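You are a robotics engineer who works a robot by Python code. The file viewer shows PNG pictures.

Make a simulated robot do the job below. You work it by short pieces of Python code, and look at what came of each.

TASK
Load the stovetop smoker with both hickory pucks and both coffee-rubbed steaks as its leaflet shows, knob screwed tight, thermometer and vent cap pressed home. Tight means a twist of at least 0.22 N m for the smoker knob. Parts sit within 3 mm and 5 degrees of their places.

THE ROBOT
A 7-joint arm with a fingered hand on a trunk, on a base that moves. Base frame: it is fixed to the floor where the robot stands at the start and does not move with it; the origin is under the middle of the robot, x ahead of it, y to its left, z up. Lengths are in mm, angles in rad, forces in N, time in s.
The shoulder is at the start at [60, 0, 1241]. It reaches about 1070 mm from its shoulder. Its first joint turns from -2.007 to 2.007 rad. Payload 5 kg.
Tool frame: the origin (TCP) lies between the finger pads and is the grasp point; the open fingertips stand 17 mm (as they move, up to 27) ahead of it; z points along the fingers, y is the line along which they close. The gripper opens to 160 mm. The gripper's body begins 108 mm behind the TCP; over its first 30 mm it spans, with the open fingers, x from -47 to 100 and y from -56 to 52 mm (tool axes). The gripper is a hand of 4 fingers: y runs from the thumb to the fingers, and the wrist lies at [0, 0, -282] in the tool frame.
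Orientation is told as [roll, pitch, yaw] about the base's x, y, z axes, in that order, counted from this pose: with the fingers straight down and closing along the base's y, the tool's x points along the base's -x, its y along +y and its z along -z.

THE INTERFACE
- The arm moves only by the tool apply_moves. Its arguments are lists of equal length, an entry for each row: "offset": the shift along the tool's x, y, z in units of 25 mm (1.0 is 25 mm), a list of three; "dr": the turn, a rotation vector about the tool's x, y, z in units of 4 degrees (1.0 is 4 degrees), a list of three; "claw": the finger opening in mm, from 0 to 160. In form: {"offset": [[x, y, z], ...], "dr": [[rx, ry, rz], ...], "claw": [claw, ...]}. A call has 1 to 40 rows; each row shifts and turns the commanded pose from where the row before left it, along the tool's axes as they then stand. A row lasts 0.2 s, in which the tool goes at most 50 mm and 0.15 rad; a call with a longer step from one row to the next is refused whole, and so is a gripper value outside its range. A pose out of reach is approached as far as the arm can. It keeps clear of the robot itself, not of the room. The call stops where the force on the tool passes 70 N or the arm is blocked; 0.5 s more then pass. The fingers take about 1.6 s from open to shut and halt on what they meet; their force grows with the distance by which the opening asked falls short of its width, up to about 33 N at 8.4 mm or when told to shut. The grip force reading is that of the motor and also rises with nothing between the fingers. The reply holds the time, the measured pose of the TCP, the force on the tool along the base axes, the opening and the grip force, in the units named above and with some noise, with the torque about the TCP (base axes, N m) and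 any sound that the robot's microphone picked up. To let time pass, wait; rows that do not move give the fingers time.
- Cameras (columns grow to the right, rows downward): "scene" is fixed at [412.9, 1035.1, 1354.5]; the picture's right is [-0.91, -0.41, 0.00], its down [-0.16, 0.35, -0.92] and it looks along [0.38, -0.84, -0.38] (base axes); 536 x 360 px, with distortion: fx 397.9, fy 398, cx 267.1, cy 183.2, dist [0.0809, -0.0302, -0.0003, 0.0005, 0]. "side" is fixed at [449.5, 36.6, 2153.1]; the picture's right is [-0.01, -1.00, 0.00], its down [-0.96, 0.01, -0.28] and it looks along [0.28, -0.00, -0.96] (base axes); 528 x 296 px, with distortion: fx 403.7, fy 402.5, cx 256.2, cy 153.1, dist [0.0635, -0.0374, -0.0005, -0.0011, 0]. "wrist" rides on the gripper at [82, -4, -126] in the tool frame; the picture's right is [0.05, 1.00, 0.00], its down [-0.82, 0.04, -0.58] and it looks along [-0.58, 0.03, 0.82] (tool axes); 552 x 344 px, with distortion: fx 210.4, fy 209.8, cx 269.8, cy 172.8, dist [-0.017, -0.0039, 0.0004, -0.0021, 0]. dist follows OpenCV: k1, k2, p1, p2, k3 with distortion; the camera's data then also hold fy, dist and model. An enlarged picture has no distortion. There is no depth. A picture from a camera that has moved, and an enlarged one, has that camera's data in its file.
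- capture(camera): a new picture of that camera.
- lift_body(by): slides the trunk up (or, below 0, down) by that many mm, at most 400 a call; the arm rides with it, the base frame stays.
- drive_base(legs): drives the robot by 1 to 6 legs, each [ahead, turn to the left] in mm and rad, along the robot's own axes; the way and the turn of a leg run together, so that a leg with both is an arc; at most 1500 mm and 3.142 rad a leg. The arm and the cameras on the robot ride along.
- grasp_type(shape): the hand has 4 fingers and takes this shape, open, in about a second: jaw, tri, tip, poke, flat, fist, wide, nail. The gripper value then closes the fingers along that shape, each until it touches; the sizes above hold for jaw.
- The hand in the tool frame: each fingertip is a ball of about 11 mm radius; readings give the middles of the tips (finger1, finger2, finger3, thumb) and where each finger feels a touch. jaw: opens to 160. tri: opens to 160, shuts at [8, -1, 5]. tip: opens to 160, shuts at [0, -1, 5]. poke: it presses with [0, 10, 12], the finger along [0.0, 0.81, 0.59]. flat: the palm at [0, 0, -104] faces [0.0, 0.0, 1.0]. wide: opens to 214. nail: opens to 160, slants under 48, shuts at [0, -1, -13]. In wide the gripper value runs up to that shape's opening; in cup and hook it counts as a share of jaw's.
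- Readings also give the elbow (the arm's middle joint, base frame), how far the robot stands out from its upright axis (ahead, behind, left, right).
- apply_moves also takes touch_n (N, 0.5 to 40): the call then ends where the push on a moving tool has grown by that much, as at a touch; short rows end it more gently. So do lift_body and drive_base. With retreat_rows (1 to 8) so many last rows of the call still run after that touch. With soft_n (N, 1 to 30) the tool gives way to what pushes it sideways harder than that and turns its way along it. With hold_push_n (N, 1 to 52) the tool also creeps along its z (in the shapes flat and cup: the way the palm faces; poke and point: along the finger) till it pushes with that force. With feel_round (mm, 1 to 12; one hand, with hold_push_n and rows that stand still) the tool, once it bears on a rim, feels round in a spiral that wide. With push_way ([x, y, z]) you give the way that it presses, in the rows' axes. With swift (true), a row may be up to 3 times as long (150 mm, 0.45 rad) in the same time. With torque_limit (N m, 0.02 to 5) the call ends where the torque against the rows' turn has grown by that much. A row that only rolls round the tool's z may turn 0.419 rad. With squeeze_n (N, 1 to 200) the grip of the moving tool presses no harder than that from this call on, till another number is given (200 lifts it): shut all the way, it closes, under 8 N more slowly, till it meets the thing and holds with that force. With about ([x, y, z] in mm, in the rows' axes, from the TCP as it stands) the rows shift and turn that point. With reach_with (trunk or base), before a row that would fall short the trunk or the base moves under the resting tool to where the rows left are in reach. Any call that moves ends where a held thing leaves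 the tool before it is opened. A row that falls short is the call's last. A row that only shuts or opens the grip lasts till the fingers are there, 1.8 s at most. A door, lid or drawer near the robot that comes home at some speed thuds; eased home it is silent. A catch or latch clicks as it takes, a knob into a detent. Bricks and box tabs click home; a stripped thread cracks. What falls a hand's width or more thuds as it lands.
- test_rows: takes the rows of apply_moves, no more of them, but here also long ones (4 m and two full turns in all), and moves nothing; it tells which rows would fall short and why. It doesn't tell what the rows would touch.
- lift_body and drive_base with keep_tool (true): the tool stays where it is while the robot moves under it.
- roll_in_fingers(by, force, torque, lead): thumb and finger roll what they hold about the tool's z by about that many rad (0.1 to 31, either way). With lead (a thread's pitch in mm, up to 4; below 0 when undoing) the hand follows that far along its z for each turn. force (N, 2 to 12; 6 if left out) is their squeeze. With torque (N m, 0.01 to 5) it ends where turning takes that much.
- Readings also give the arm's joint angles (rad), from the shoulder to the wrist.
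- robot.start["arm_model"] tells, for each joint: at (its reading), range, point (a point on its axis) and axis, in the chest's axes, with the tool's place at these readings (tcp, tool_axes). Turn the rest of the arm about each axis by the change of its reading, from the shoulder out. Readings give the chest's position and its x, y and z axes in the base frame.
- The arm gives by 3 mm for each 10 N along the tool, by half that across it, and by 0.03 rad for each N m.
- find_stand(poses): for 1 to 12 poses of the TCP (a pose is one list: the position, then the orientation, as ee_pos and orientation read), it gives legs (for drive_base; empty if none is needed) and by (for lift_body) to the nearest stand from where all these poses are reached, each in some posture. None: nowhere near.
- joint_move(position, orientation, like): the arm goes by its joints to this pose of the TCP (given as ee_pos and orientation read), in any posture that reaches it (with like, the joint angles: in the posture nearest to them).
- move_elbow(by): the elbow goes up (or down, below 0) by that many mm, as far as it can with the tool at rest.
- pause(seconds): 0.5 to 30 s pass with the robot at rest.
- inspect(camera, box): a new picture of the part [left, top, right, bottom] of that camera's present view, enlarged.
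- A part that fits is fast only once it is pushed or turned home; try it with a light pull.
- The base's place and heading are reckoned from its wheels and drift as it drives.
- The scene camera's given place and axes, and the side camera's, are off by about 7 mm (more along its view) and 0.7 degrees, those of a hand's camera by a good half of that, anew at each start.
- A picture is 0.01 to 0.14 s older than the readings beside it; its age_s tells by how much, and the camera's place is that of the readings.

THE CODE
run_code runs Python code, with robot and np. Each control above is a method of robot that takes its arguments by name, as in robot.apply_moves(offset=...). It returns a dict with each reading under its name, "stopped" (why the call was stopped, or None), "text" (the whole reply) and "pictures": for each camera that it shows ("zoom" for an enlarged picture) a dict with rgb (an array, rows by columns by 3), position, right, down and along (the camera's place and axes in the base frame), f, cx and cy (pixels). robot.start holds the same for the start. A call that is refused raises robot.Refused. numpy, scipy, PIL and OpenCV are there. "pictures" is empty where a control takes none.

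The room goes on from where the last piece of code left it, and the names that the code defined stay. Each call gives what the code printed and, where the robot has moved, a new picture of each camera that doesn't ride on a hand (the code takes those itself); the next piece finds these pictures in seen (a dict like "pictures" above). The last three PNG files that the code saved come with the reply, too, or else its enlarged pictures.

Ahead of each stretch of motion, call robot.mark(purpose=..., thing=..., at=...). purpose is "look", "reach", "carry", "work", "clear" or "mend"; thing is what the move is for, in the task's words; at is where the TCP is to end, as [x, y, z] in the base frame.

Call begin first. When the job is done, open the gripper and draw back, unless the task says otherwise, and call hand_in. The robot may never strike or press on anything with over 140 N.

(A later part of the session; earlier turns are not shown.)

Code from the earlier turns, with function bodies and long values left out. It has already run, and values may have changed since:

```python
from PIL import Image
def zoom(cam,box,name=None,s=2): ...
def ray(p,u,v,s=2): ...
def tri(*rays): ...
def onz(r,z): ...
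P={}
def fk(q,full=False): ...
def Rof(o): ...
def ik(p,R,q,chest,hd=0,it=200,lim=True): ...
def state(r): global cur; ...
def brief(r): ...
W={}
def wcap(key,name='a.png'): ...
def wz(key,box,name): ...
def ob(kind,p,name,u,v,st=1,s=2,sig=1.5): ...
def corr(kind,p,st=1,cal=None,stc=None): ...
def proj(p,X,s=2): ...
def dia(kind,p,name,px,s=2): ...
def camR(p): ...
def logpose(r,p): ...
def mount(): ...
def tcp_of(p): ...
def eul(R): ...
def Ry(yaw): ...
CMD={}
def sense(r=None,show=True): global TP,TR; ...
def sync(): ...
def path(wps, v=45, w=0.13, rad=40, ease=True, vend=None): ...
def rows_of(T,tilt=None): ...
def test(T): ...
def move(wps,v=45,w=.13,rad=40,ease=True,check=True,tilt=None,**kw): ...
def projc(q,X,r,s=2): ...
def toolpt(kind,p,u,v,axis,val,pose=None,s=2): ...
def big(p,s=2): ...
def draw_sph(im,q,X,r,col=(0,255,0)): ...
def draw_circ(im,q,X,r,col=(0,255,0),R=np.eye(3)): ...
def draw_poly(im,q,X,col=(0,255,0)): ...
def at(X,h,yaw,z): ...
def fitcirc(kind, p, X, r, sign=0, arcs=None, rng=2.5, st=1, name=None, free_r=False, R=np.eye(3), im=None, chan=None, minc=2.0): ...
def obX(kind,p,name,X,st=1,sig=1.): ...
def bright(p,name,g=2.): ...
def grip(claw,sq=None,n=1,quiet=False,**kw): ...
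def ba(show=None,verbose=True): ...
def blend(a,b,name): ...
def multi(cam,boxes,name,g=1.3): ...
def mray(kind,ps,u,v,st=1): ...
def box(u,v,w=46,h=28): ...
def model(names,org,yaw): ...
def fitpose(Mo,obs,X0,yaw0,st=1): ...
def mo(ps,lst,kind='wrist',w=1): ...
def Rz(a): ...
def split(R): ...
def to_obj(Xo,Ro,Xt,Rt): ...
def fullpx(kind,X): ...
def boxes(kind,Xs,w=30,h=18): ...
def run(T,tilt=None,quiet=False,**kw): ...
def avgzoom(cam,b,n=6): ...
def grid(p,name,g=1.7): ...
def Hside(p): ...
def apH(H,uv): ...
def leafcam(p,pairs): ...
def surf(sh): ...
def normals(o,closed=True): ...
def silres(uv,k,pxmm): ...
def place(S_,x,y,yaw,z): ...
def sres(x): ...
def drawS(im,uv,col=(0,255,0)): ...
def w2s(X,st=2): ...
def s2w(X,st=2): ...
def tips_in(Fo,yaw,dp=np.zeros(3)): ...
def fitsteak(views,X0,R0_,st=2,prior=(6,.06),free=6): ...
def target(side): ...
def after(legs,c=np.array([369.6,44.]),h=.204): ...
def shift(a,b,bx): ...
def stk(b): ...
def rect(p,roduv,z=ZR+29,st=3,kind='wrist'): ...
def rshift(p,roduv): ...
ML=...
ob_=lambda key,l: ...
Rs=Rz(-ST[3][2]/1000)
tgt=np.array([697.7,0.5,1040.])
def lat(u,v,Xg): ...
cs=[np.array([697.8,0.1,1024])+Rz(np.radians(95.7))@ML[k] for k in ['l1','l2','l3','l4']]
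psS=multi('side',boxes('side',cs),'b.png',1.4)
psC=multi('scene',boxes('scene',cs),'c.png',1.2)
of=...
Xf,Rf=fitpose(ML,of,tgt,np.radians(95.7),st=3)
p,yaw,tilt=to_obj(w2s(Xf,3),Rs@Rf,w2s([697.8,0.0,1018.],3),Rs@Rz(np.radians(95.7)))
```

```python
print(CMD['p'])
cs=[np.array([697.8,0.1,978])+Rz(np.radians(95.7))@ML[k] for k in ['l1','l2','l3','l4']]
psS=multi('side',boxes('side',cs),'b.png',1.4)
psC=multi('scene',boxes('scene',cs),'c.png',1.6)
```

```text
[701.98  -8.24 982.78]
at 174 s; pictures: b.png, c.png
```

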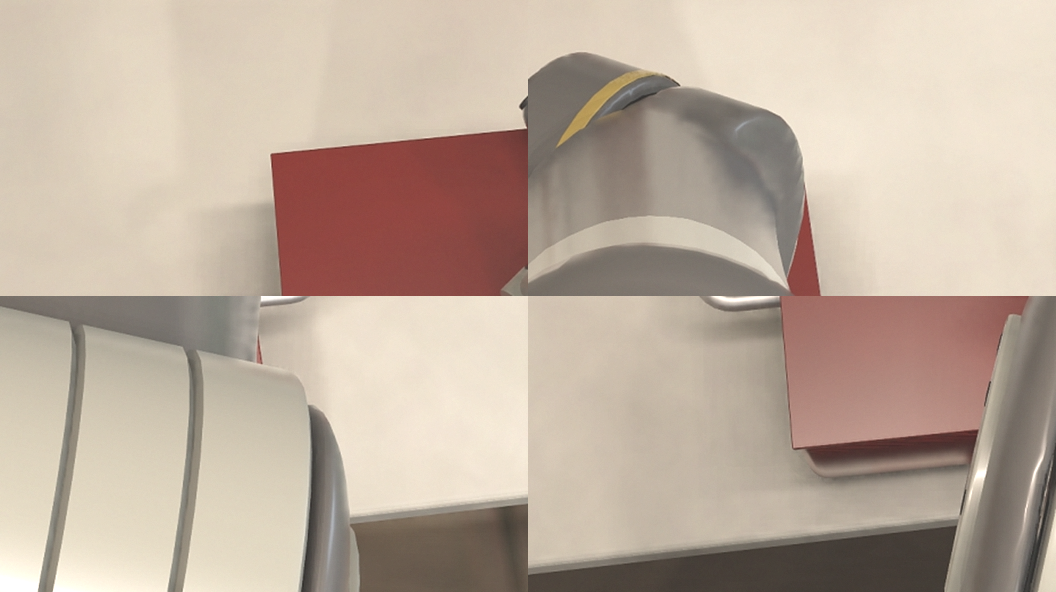

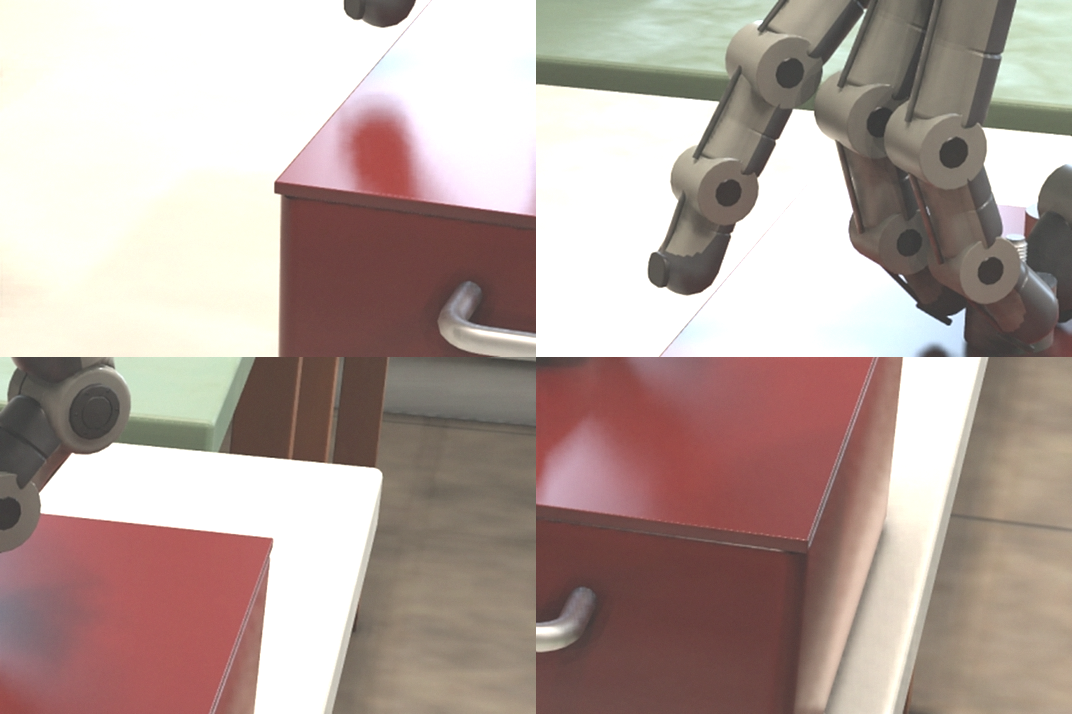

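```python
r=move([(CMD['p']+[0,0,-1.2],None,0)],v=2,ease=False,quiet=True)
print(r['ft_force'])
robot.mark(purpose='clear',thing='lid',at=[705,0,1050])
r=grip(46,n=3)
wcap('w25','a.png')
u,v=fullpx('scene',P['knob']-[0,0,10]);p=avgzoom('scene',[int(u-24),int(v-16),int(u+24),int(v+16)],4);bright(p,'b.png',2.5);pKs=p
u,v=fullpx('side',P['knob']);p=avgzoom('side',[int(u-25),int(v-14),int(u+25),int(v+14)],4);bright(p,'c.png',2.);pKd=p
```

```text
[1.7, 0.5, -2.1]
t 176.9 pos [705.4, -9.1, 984.4] ori [0.089, 0.04, -0.767] F [-0.1, 0.6, 7.3] T [-0.3, 0.16, 0.0] w 53.4 ff 0.1 stop None
 q [0.511, 0.284, 0.101, 2.405, 0.024, 0.515, -1.285] tips [[30.1, 33.1, 6.0], [0.3, 32.9, 6.9], [-29.6, 117.2, -9.1], [0.3, -43.6, 4.3]] chest [291.5, 28.6, 1240.8]
  {'mean force': [-0.07, 0.6, 1.87], 'touch': [None, None, None, [-7.7, -48.8, 18.2]], "joints allow a turn about the tool's z of": [6.283, -2.618]}
cam-tcp [704.6 -10.3 985. ] [  86.   39. -771.] minus cmd [ 2.7 -2.1  3.4] [-10.   7.   0.]
at 177 s; pictures: scene, side, a.png, b.png, c.png
```

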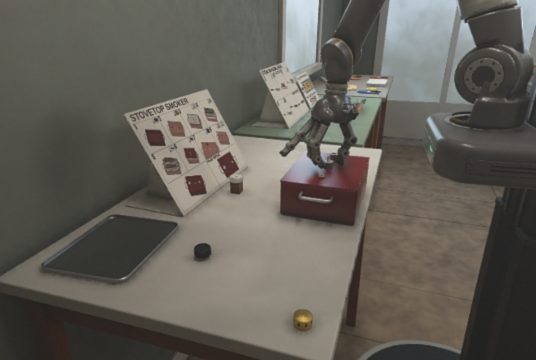

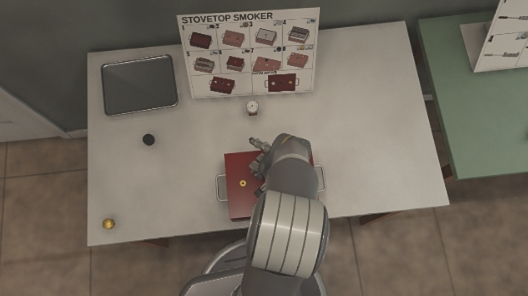

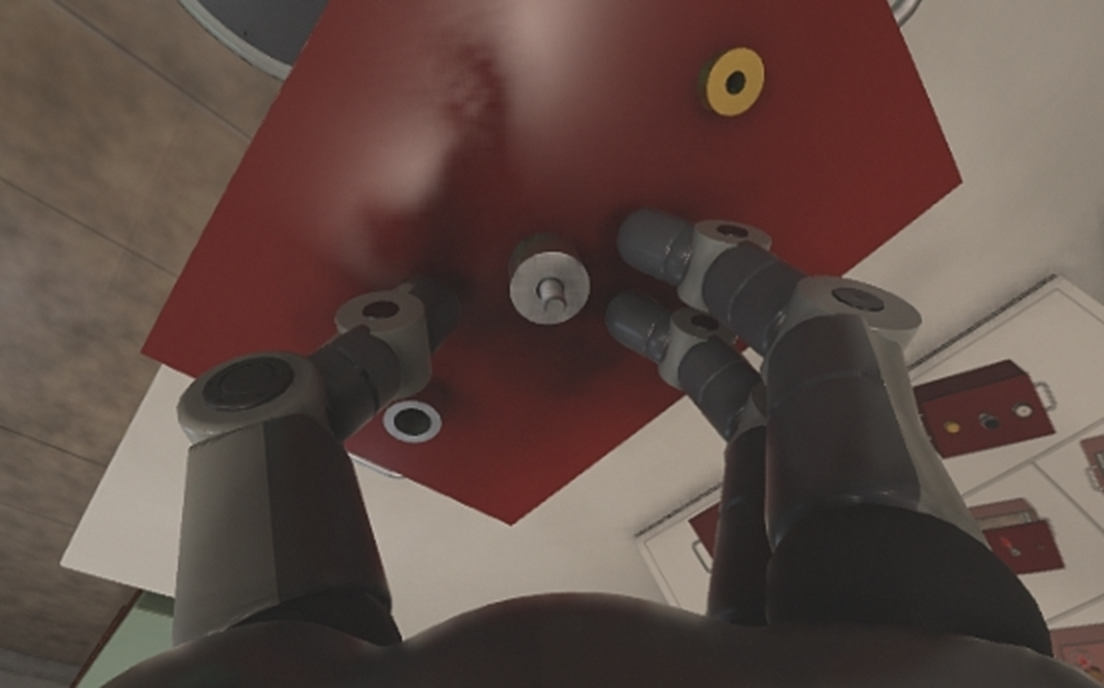

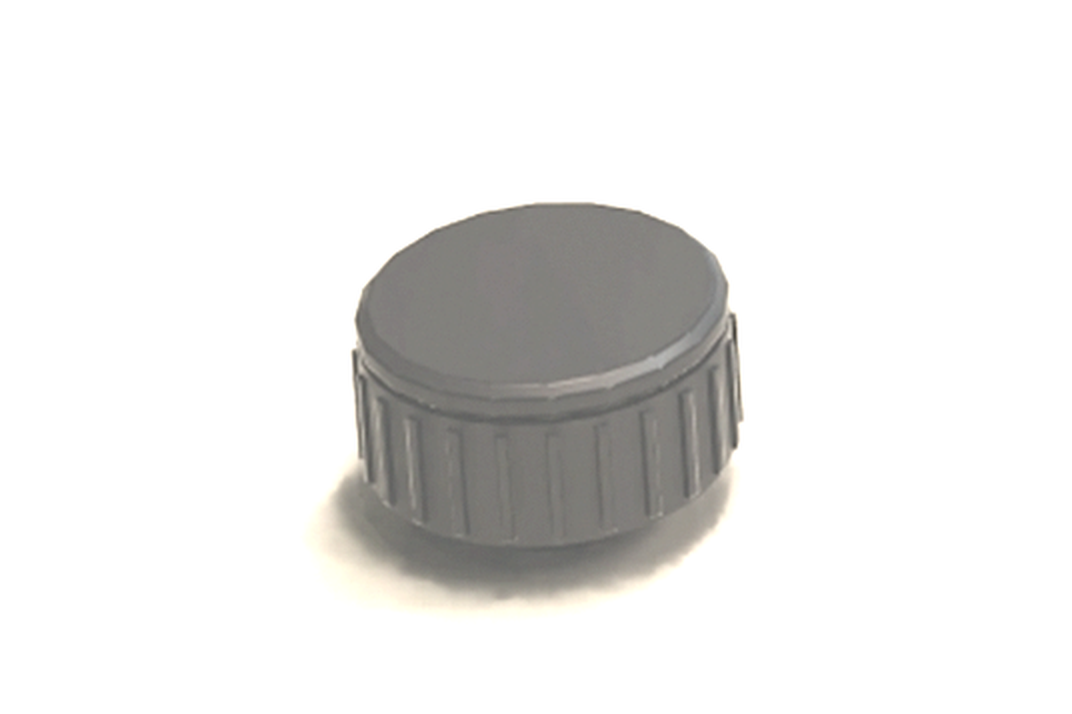

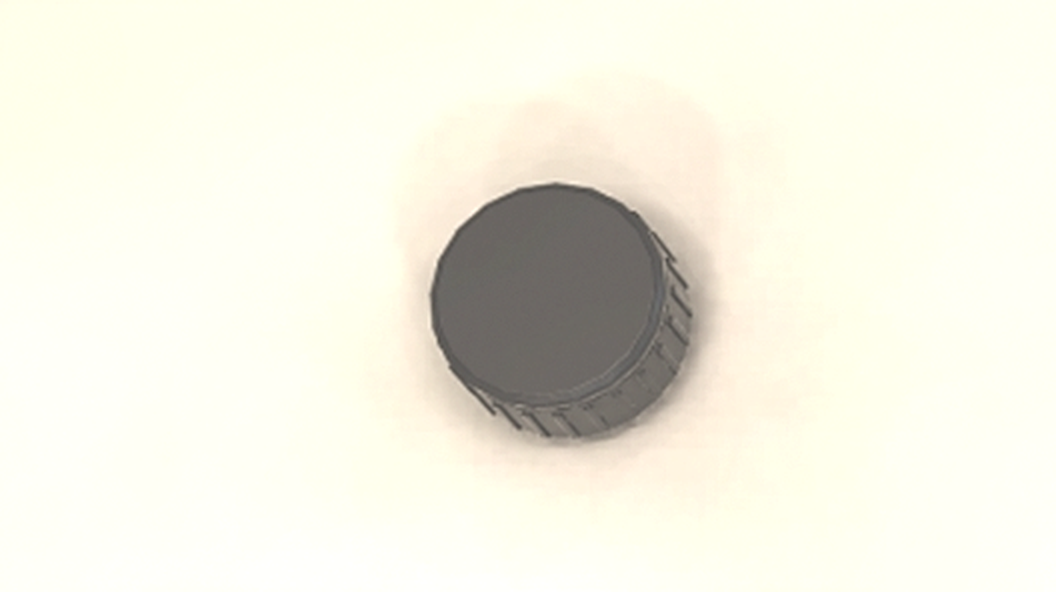

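```python
wz('w25z',[235,105,315,175],'b.png')
robot.mark(purpose='reach',thing='smoker knob',at=[858,404,885])
K=w2s(P['knob'],3)
wps=[(CMD['p']+[0,0,45],None,46),(np.array([745,130,1055.]),np.radians(-28),50),(np.r_[K[:2]+[-3,0],985],np.radians(5),60),(np.r_[K[:2]+[-3,0],935],np.radians(10),60)]
T=path(wps,v=45,rad=45);print(len(T))
r=run(T,tilt=np.zeros(3))
r=state(robot.grasp_type(shape='tip'));brief(r);sense(r)
wcap('w26','a.png')
```

```text
14
t 180.6 pos [856.5, 403.4, 932.4] ori [0.0, 0.002, 0.185] F [0.2, 0.4, -0.6] T [0.02, 0.02, 0.01] w 59.7 ff 0.1 stop None
 q [-0.218, 0.878, 0.298, 1.499, -0.567, 0.949, -1.169] tips [[30.1, 40.1, 5.7], [0.0, 39.6, 5.9], [-30.1, 124.8, -15.1], [0.1, -42.5, 4.3]] chest [291.7, 28.4, 1240.7]
  {"joints allow a turn about the tool's z of": [5.585, -2.094]}
cam-tcp [856.7 405.2 934.1] [ -0.   1. 183.] minus cmd [ 1.   1.1 -0.9] [-1.  1.  8.]
t 181.5 pos [856.6, 403.6, 932.1] ori [0.0, 0.0, 0.183] F [-0.7, 0.2, 0.1] T [-0.01, 0.0, 0.0] w 160.0 ff 0.0 stop None
 q [-0.218, 0.878, 0.298, 1.501, -0.567, 0.948, -1.168] tips [[29.6, 120.7, -11.5], [0.1, 89.8, 6.8], [-30.1, 124.8, -15.1], [-0.1, -91.2, 5.0]] chest [291.8, 28.7, 1240.7]
cam-tcp [856.8 405.4 933.8] [  1.   0. 182.] minus cmd [ 1.2  1.3 -1.2] [1. 0. 7.]
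at 182 s; pictures: scene, side, b.png, a.png
```

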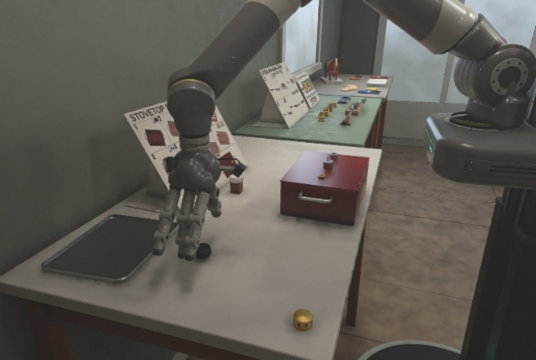

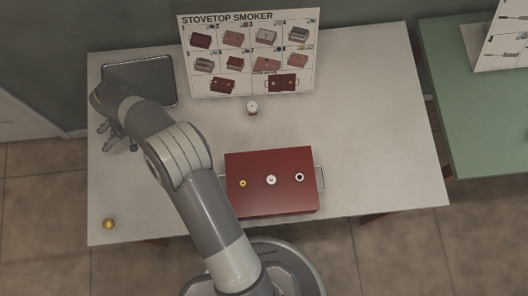

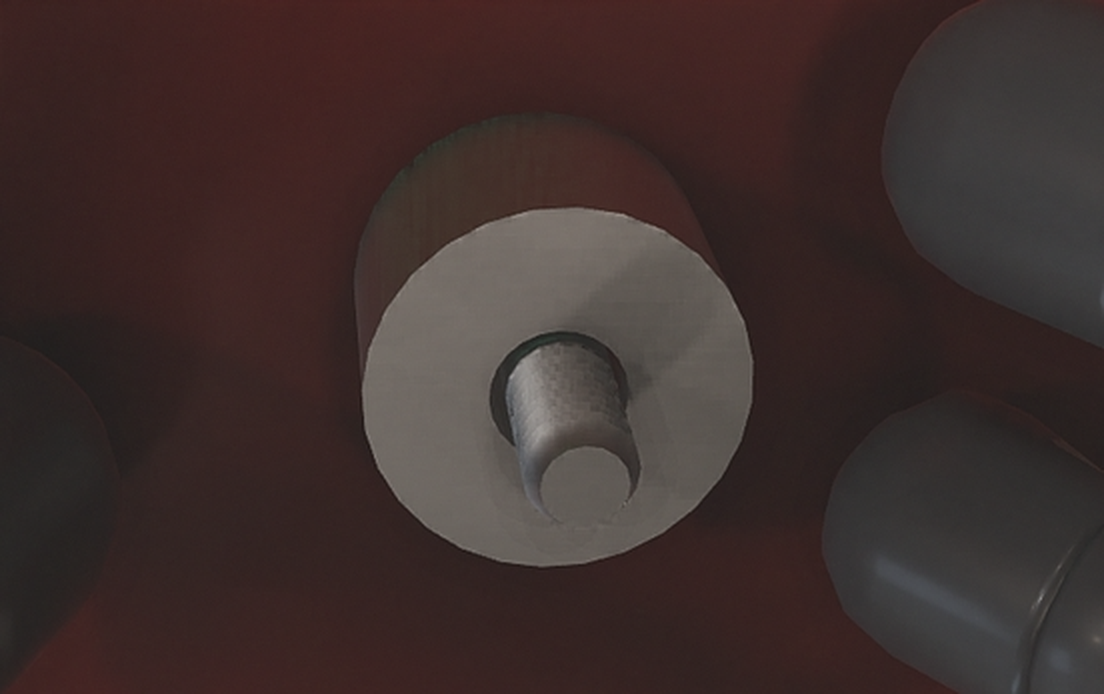

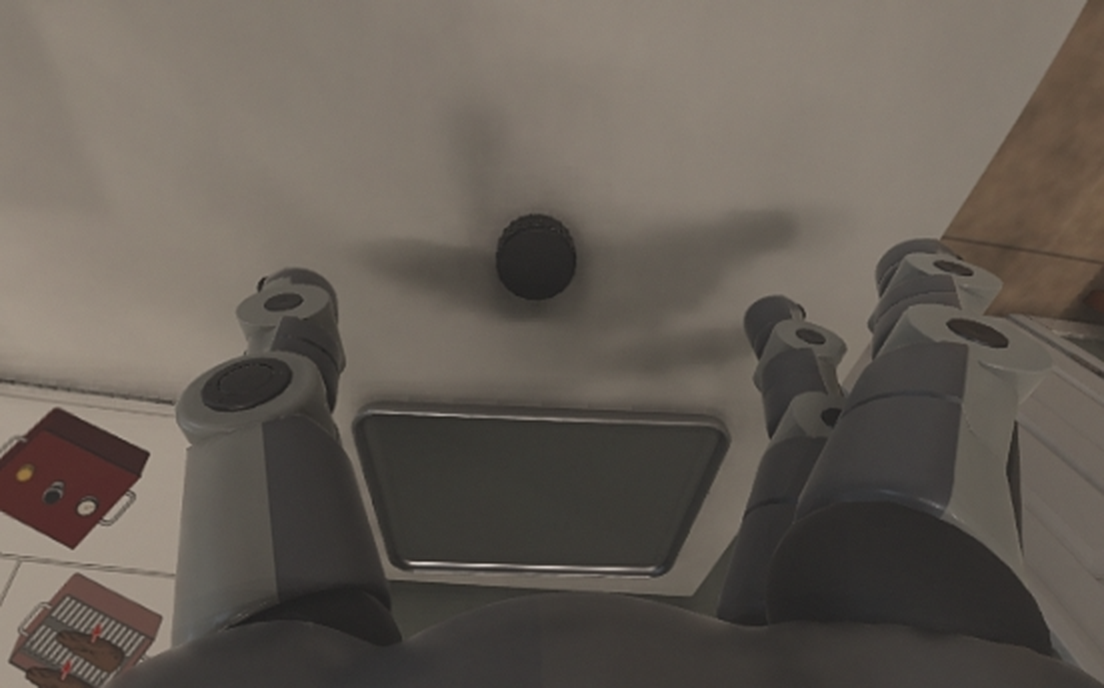

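```python
CMD['claw']=160
pK=wz('w26z',[238,108,298,152],None)
Xk,rk=fitcirc('wrist',pK,P['knob']-[0,0,1],19.3,sign=1,arcs=[(-10,190)],rng=4,st=3,free_r=True,name='a.png')
print('in tool',TR.T@(w2s(Xk,3)-TP))
u,v=fullpx('scene',np.array([697.7,0,975.]));p=avgzoom('scene',[int(u-30),int(v-20),int(u+30),int(v+20)],6);bright(p,'b.png',1.4);pLs=p
u,v=fullpx('side',np.array([697.7,0,975.]));p=avgzoom('side',[int(u-44),int(v-25),int(u+44),int(v+25)],6);bright(p,'c.png',1.);pLd=p
```

```text
fit [856.49 402.87 879.1 ] r 18.44 n 67 mad 0.1
in tool [-0.1  -2.84 54.7 ]
at 182 s; pictures: a.png, b.png, c.png
```

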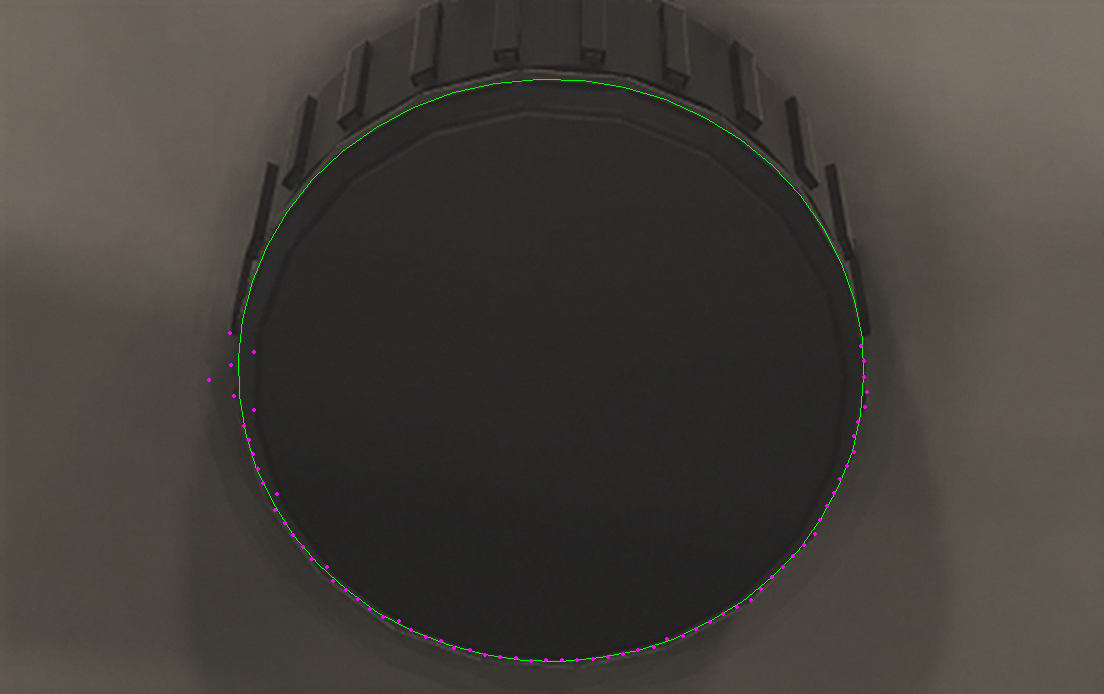

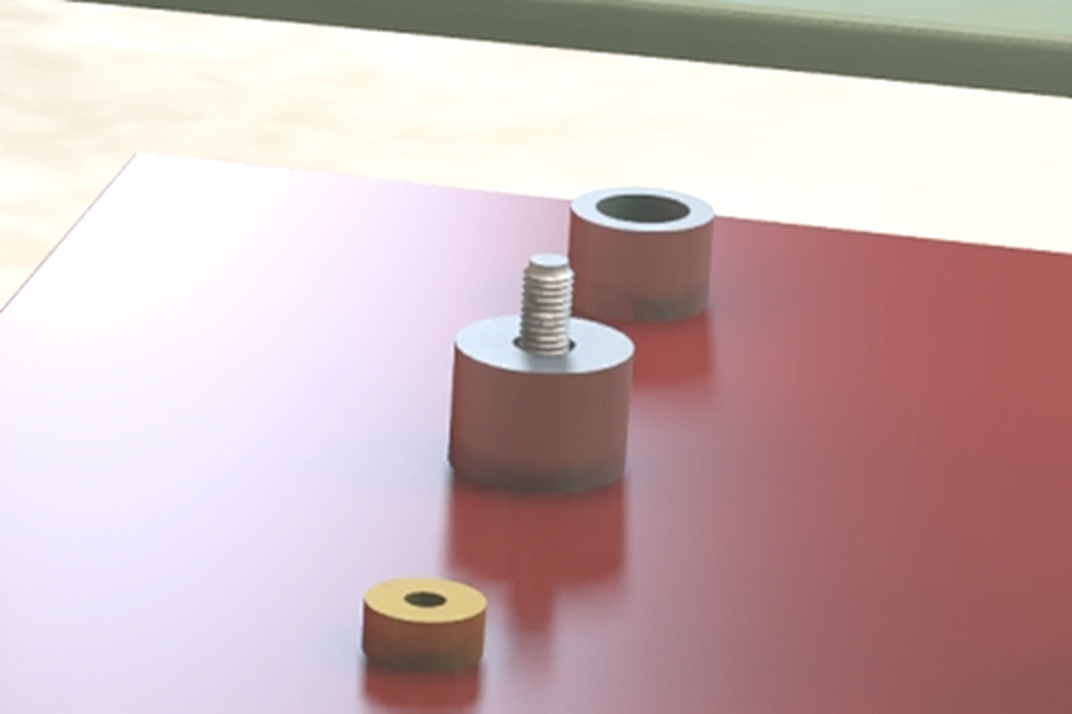

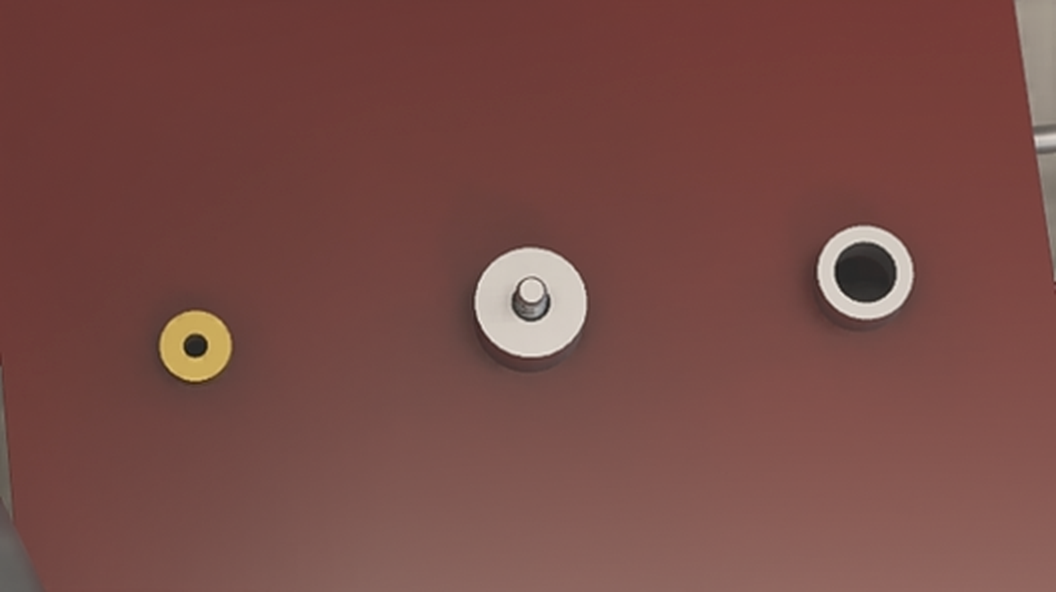

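```python
qs,qd=corr('scene',pLs),corr('side',pLd)
F={}
for n,a,b in [('rod',(548.5,261),(531.5,290)),('hub',(544.5,344.5),(530.5,302)),('brass',(425,599.5),(195.5,345.5)),('vent',(642.5,208.5),(865.5,272))]:
    F[n],e=tri(ray(qs,*a),ray(qd,*b));print(n,F[n].round(2),e)
for n,r_ in [('hub',14),('brass',9.2),('vent',12)]:
    c,rr=fitcirc('side',pLd,F[n],r_,sign=-1,rng=1.5,free_r=True);F[n+'D']=c
for n,r_ in [('hub',5),('brass',3),('vent',7.7)]:
    fitcirc('side',pLd,F[n],r_,sign=1,rng=1.2,free_r=True)
q1,q2=corr('scene',pKs),corr('side',pKd)
Kt,e=tri(ray(q1,541,293),ray(q2,543,289));print(Kt,e)
im=bright(pKs,'a.png',2.5)
for dz,r_ in [(0,17.5),(-1.2,18.7),(-4,19),(-18,19)]: draw_circ(im,q1,Kt+[0,0,dz],r_)
draw_circ(im,q1,np.r_[Kt[:2],856.7],14,(255,0,0))
im.save('a.png')
```

```text
rod [697.9   -0.02 992.21] [0.1, 0.1]
hub [697.77  -0.17 978.29] [0.0, 0.0]
brass [689.43  84.63 966.28] [0.0, 0.0]
vent [706.17 -85.07 974.48] [0.1, 0.1]
fit [697.83  -0.17 978.29] r 14.05 n 120 mad 0.04
fit [689.44  84.73 966.28] r 9.05 n 120 mad 0.04
fit [706.11 -84.95 974.48] r 12.05 n 120 mad 0.0
fit [697.83  -0.18 978.29] r 4.95 n 95 mad 0.03
fit [689.45  84.73 966.28] r 3.07 n 120 mad 0.03
fit [706.14 -84.96 974.48] r 7.87 n 120 mad 0.03
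[858.92 404.03 879.46] [0.4, 0.4]
at 182 s; pictures: a.png
```

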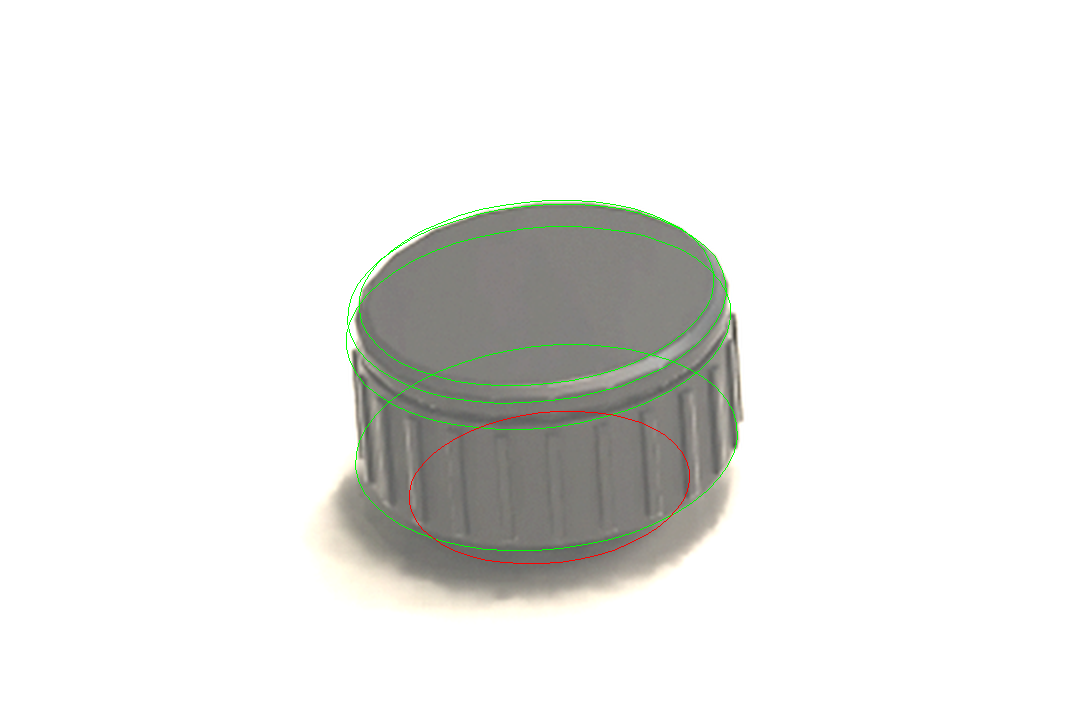

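```python
BI=np.array([2.7,-0.85,0])   # what the hand camera's estimates read too much, tool axes
sense(show=False)
d=TR@(TR.T@(w2s(Xk,3)-TP)-BI-[0,-1,0]);d[2]=881.3-TP[2];print(d)
p=CMD['p']+d
r=move([(np.r_[p[:2],905],None,75),(p,None,52)],v=11,rad=10)
wcap('w27','b.png')
r=grip(0,12,n=6)
wcap('w28','a.png')
```

```text
[  2.91  -0.44 -52.5 ]
t 183.4 pos [859.8, 404.2, 883.1] ori [0.0, 0.0, 0.183] F [0.3, 0.0, -0.1] T [0.0, -0.02, 0.03] w 65.7 ff 0.1 stop None
 q [-0.229, 0.972, 0.281, 1.475, -0.569, 0.867, -1.134] tips [[29.6, 124.7, -15.2], [-0.1, 38.1, 5.7], [-30.1, 124.8, -15.1], [-0.2, -50.6, 3.5]] chest [291.8, 28.6, 1240.7]
  {"joints allow a turn about the tool's z of": [5.411, -2.094]}
cam-tcp [859.6 404.5 880.6] [  0.   1. 183.] minus cmd [ 1.   0.8 -1.9] [0. 1. 8.]
t 186.0 pos [858.8, 404.3, 879.7] ori [0.0, 0.0, 0.183] F [0.2, 0.6, -0.4] T [-0.03, -0.01, 0.03] w 30.9 ff 11.7 stop None
 q [-0.229, 0.974, 0.279, 1.473, -0.569, 0.867, -1.134] tips [[30.1, 104.0, 0.9], [0.0, 23.3, 6.7], [-30.0, 96.1, 2.5], [-0.3, -30.1, 3.7]] chest [291.8, 28.7, 1240.7]
  {'mean force': [-0.1, -0.05, 0.2], 'touch': [None, [-0.5, 15.5, 5.9], None, [1.3, -19.8, 3.7]], "joints allow a turn about the tool's z of": [5.411, -2.094]}
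cam-tcp [859.6 404.3 879.6] [ -1.   2. 181.] minus cmd [ 1.   0.6 -2.9] [-2.  2.  7.]
at 186 s; pictures: scene, side, b.png, a.png
```

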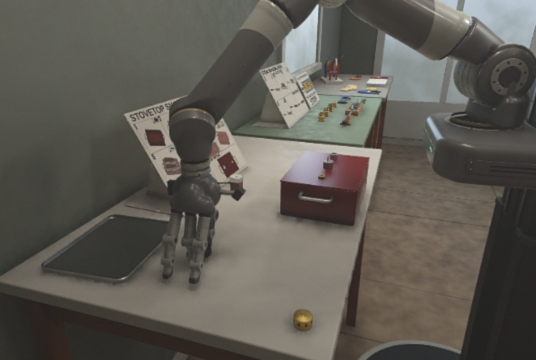

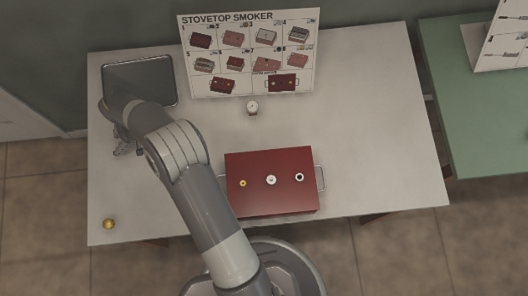

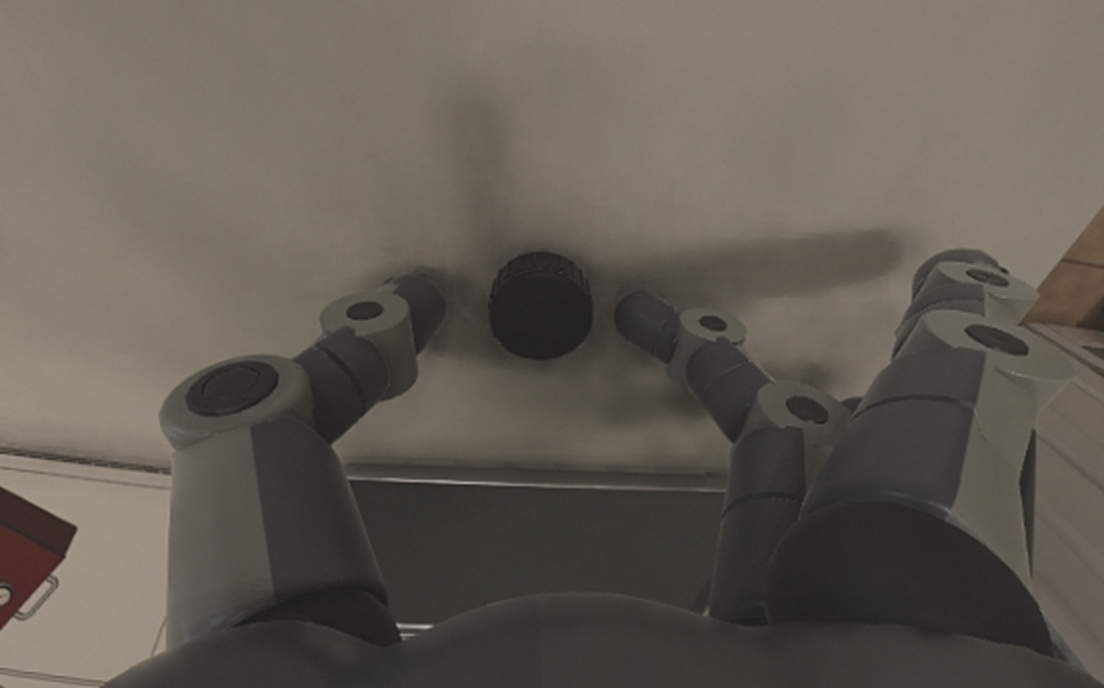

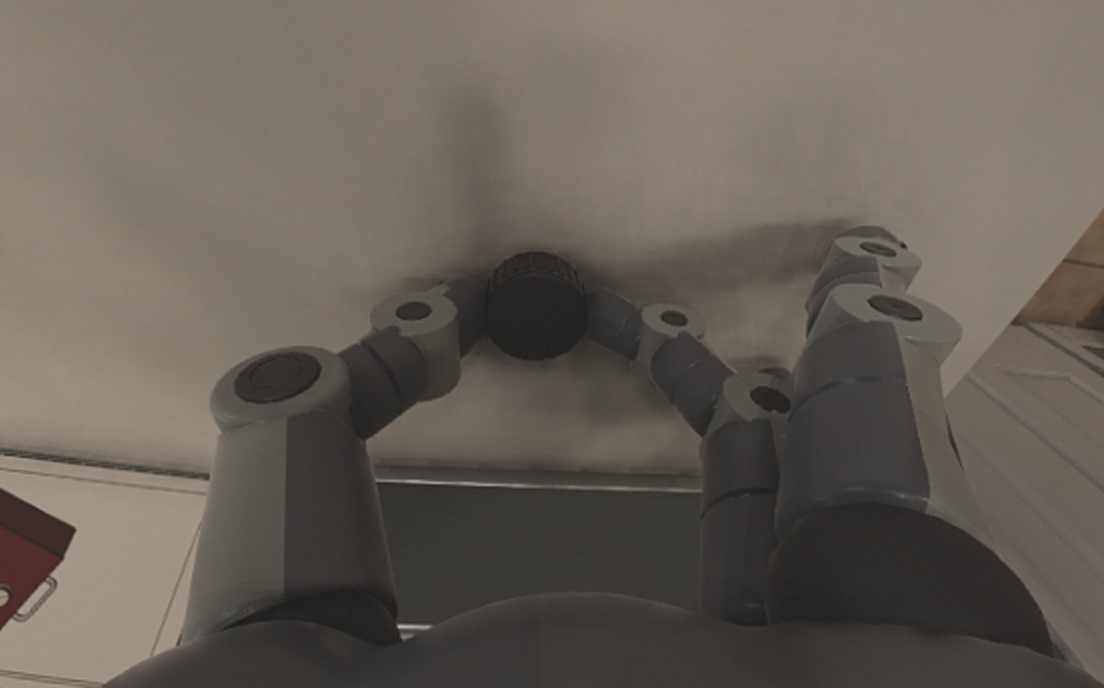

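```python
wz('k0',[228,116,308,186],None);bright(W['k0'],'b.png',2.5);zK=TP[2];zKc=CMD['p'][2]
robot.mark(purpose='carry',thing='smoker knob',at=[698,0,1012])
yaw=np.radians(38);kin=np.array([0.4,-2.2,0])
p=at(w2s(F['rod'],3),kin,yaw,1028)-[2,0,0]
wps=[(CMD['p']+[-5,-15,120],np.radians(14),0),(np.array([760,170,1050.]),np.radians(28),0),(p+[0,8,14],yaw,0),(p,yaw,0)]
T=path(wps,v=42,rad=60);print(len(T))
r=run(T)
wcap('w29','a.png')
wz('k1',[228,116,308,186],None);bright(W['k1'],'c.png',2.5)
```

```text
15
t 189.5 pos [698.0, 0.7, 1028.7] ori [0.0, 0.004, 0.667] F [0.3, -0.1, -0.7] T [-0.02, 0.02, 0.0] w 30.8 ff 11.7 stop None
 q [0.665, 0.176, 0.37, 2.393, -0.293, 0.686, -2.417] tips [[30.1, 105.0, 0.9], [0.2, 21.5, 6.2], [-30.5, 94.8, 4.5], [-0.3, -30.1, 3.7]] chest [291.6, 28.6, 1240.7]
  {'touch': [None, [-1.0, 15.7, 6.6], None, [0.8, -21.4, 4.0]], "joints allow a turn about the tool's z of": [6.283, -1.222]}
cam-tcp [ 699.6    0.4 1028.1] [  0.   3. 668.] minus cmd [ 3.  -1.   0.1] [-1.  2.  5.]
at 189 s; pictures: scene, side, b.png, a.png, c.png
```

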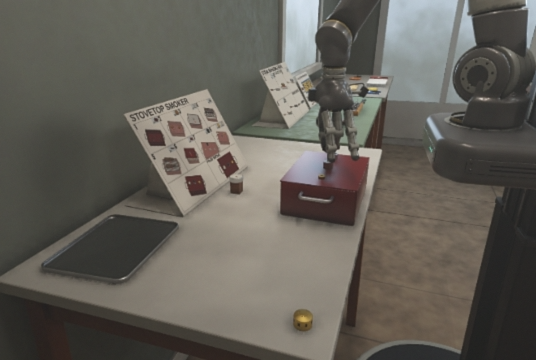

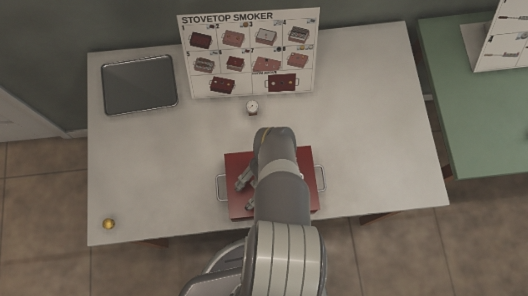

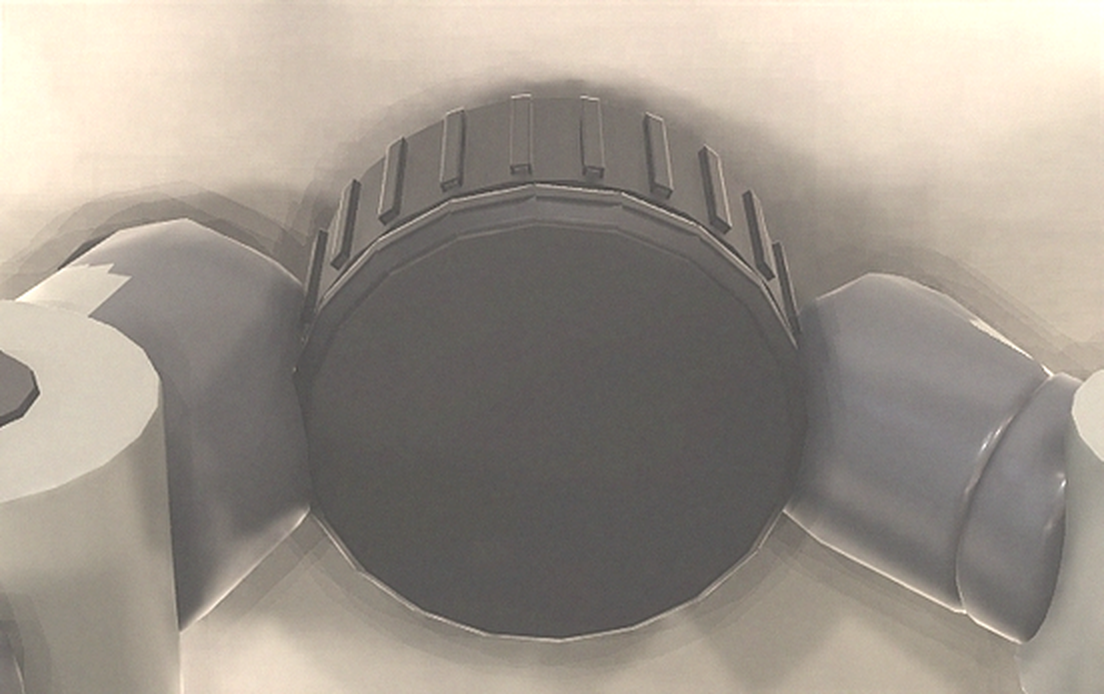

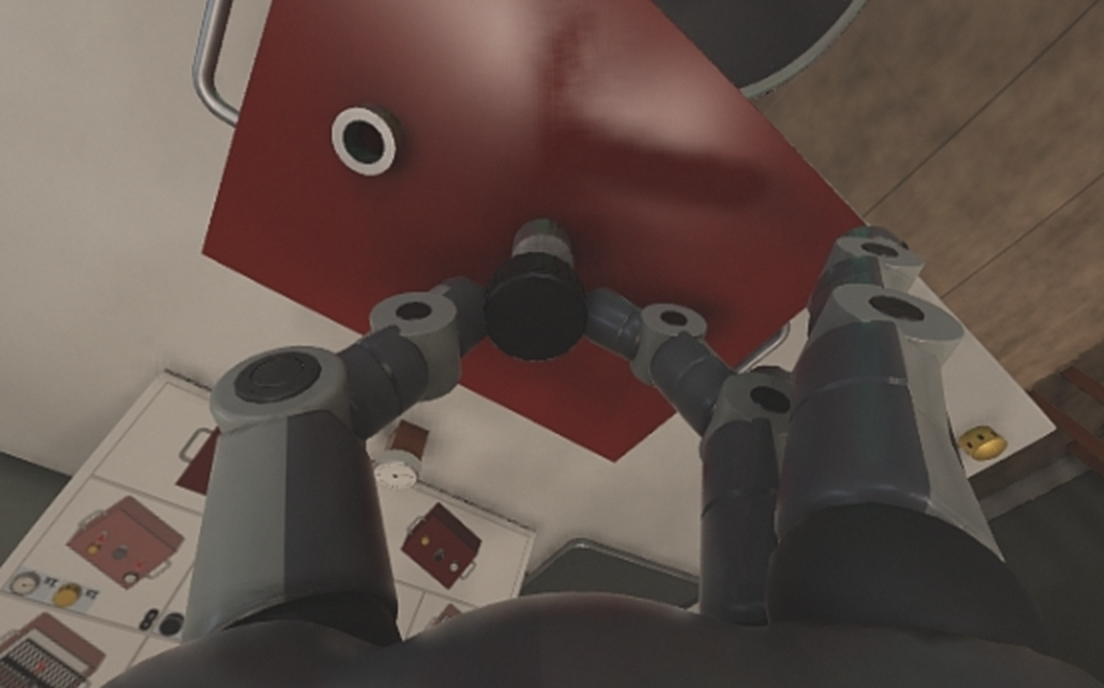

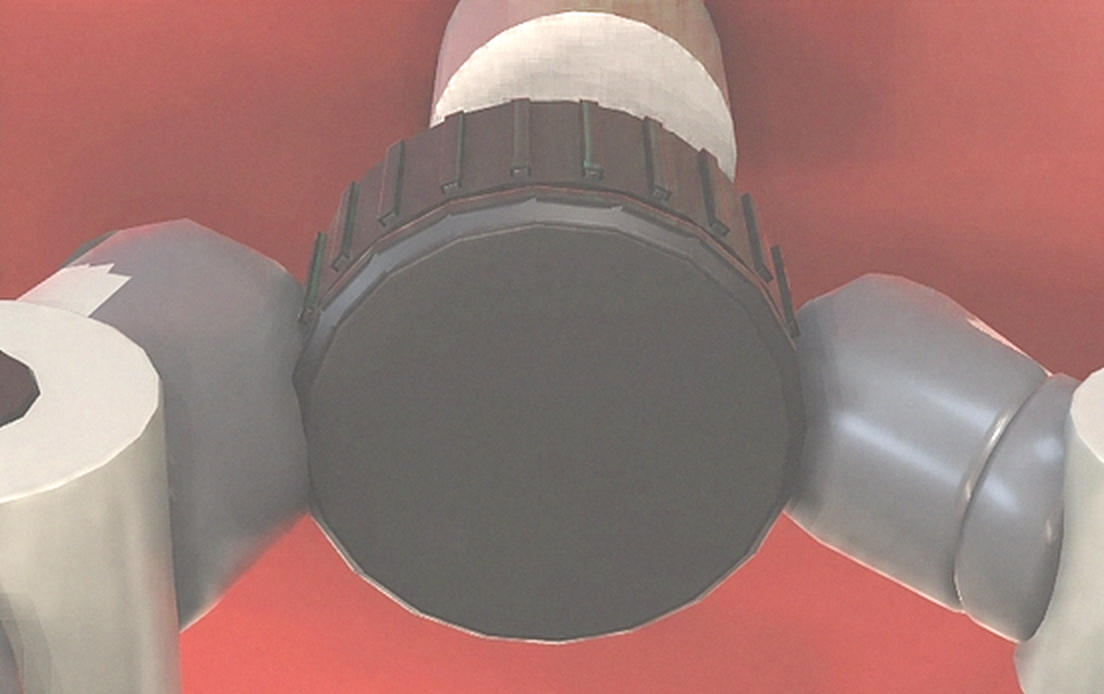

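```python
pk=wz('k2',[218,96,318,186],None)
im=bright(pk,'a.png',2.5)
zt=TP[2]-(zK-879.3)
Xh,_=fitcirc('wrist',pk,F['hub']+Ry(CMD['yaw'])@BI,14.03,sign=-1,arcs=[(205,350)],rng=3,st=3,im=im)
Xn,rn=fitcirc('wrist',pk,np.r_[F['hub'][:2],zt-1]+Ry(CMD['yaw'])@BI,18.44,sign=1,arcs=[(35,145)],rng=3,st=3,im=im)
im.save('a.png')
print('knob-hub',Xn-Xh,'in tool',TR.T@(w2s(Xn,3)-TP),TR.T@(w2s(Xh,3)-TP))
u,v=fullpx('scene',np.array([697.7,0,1005.]));p=avgzoom('scene',[int(u-21),int(v-14),int(u+21),int(v+14)],6);im=bright(p,'b.png',1.8);pS=p
q=corr('scene',pS)
for dz,r_ in [(0,17.3),(-18,18.5)]: draw_circ(im,q,np.r_[F['rod'][:2],zt+dz],r_)
draw_circ(im,q,F['rod'],3,(255,0,0));im.save('b.png')
```

```text
fit [695.91  -0.89 978.29] r 14.03 n 47 mad 0.0
fit [ 697.3    -3.46 1026.79] r 18.44 n 34 mad 0.08
knob-hub [ 1.39 -2.57 48.49] in tool [ 3.13 -3.11  1.35] [ 2.5  -0.25 49.85]
at 189 s; pictures: a.png, b.png
```

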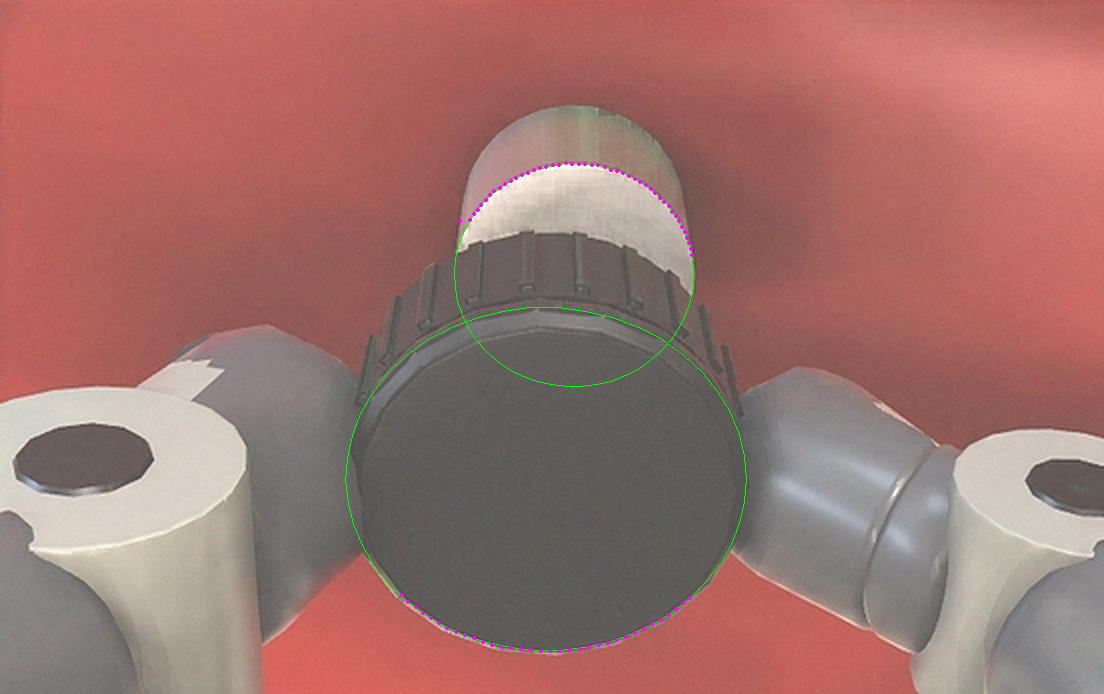

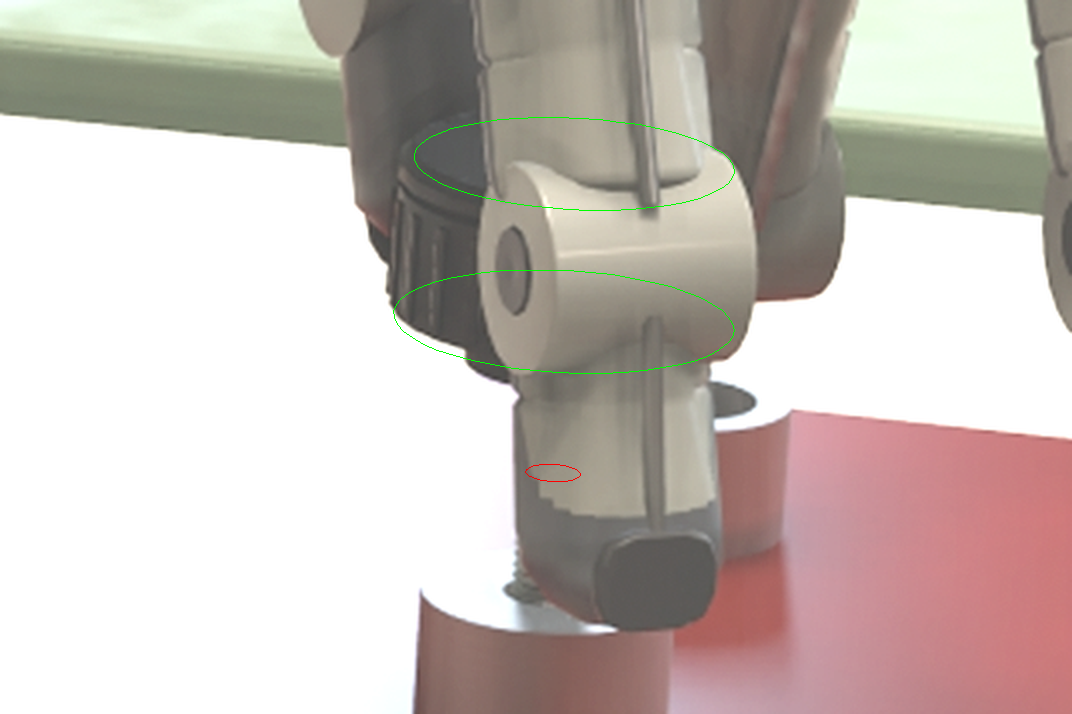

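```python
q=corr('wrist',W['k1'],3)
im=bright(W['k1'],'a.png',3.2)
for a in np.radians(np.arange(-75,76,15)):
    e=-Ry(CMD['yaw'])[:,0]*0+Rz(a)@TR[:,0]
    X0=np.r_[Xn[:2],0]+19.2*np.r_[e[:2],0]
    draw_poly(im,q,[X0+[0,0,zt-5],X0+[0,0,zt-18]])
draw_circ(im,q,np.r_[Xn[:2],zt-18],18.5,(255,255,0));draw_circ(im,q,np.r_[Xn[:2],zt],17.3,(0,255,255))
im.crop((260,60,860,400)).resize((1200,680),Image.LANCZOS).save('a.png')
q=corr('wrist',W['w26z'],3)
im=bright(W['w26z'],'b.png',2.5)
for a in np.radians(np.arange(-75,76,15)):
    e=Rz(a)@Ry(np.radians(10))[:,0]
    X0=np.r_[Xk[:2],0]+19.2*np.r_[e[:2],0]
    draw_poly(im,q,[X0+[0,0,880.1-5],X0+[0,0,880.1-18]])
draw_circ(im,q,np.r_[Xk[:2],880.1-18],18.5,(255,255,0));draw_circ(im,q,np.r_[Xk[:2],880.1],17.3,(0,255,255))
im.save('b.png')
```

```text
at 189 s; pictures: a.png, b.png
```

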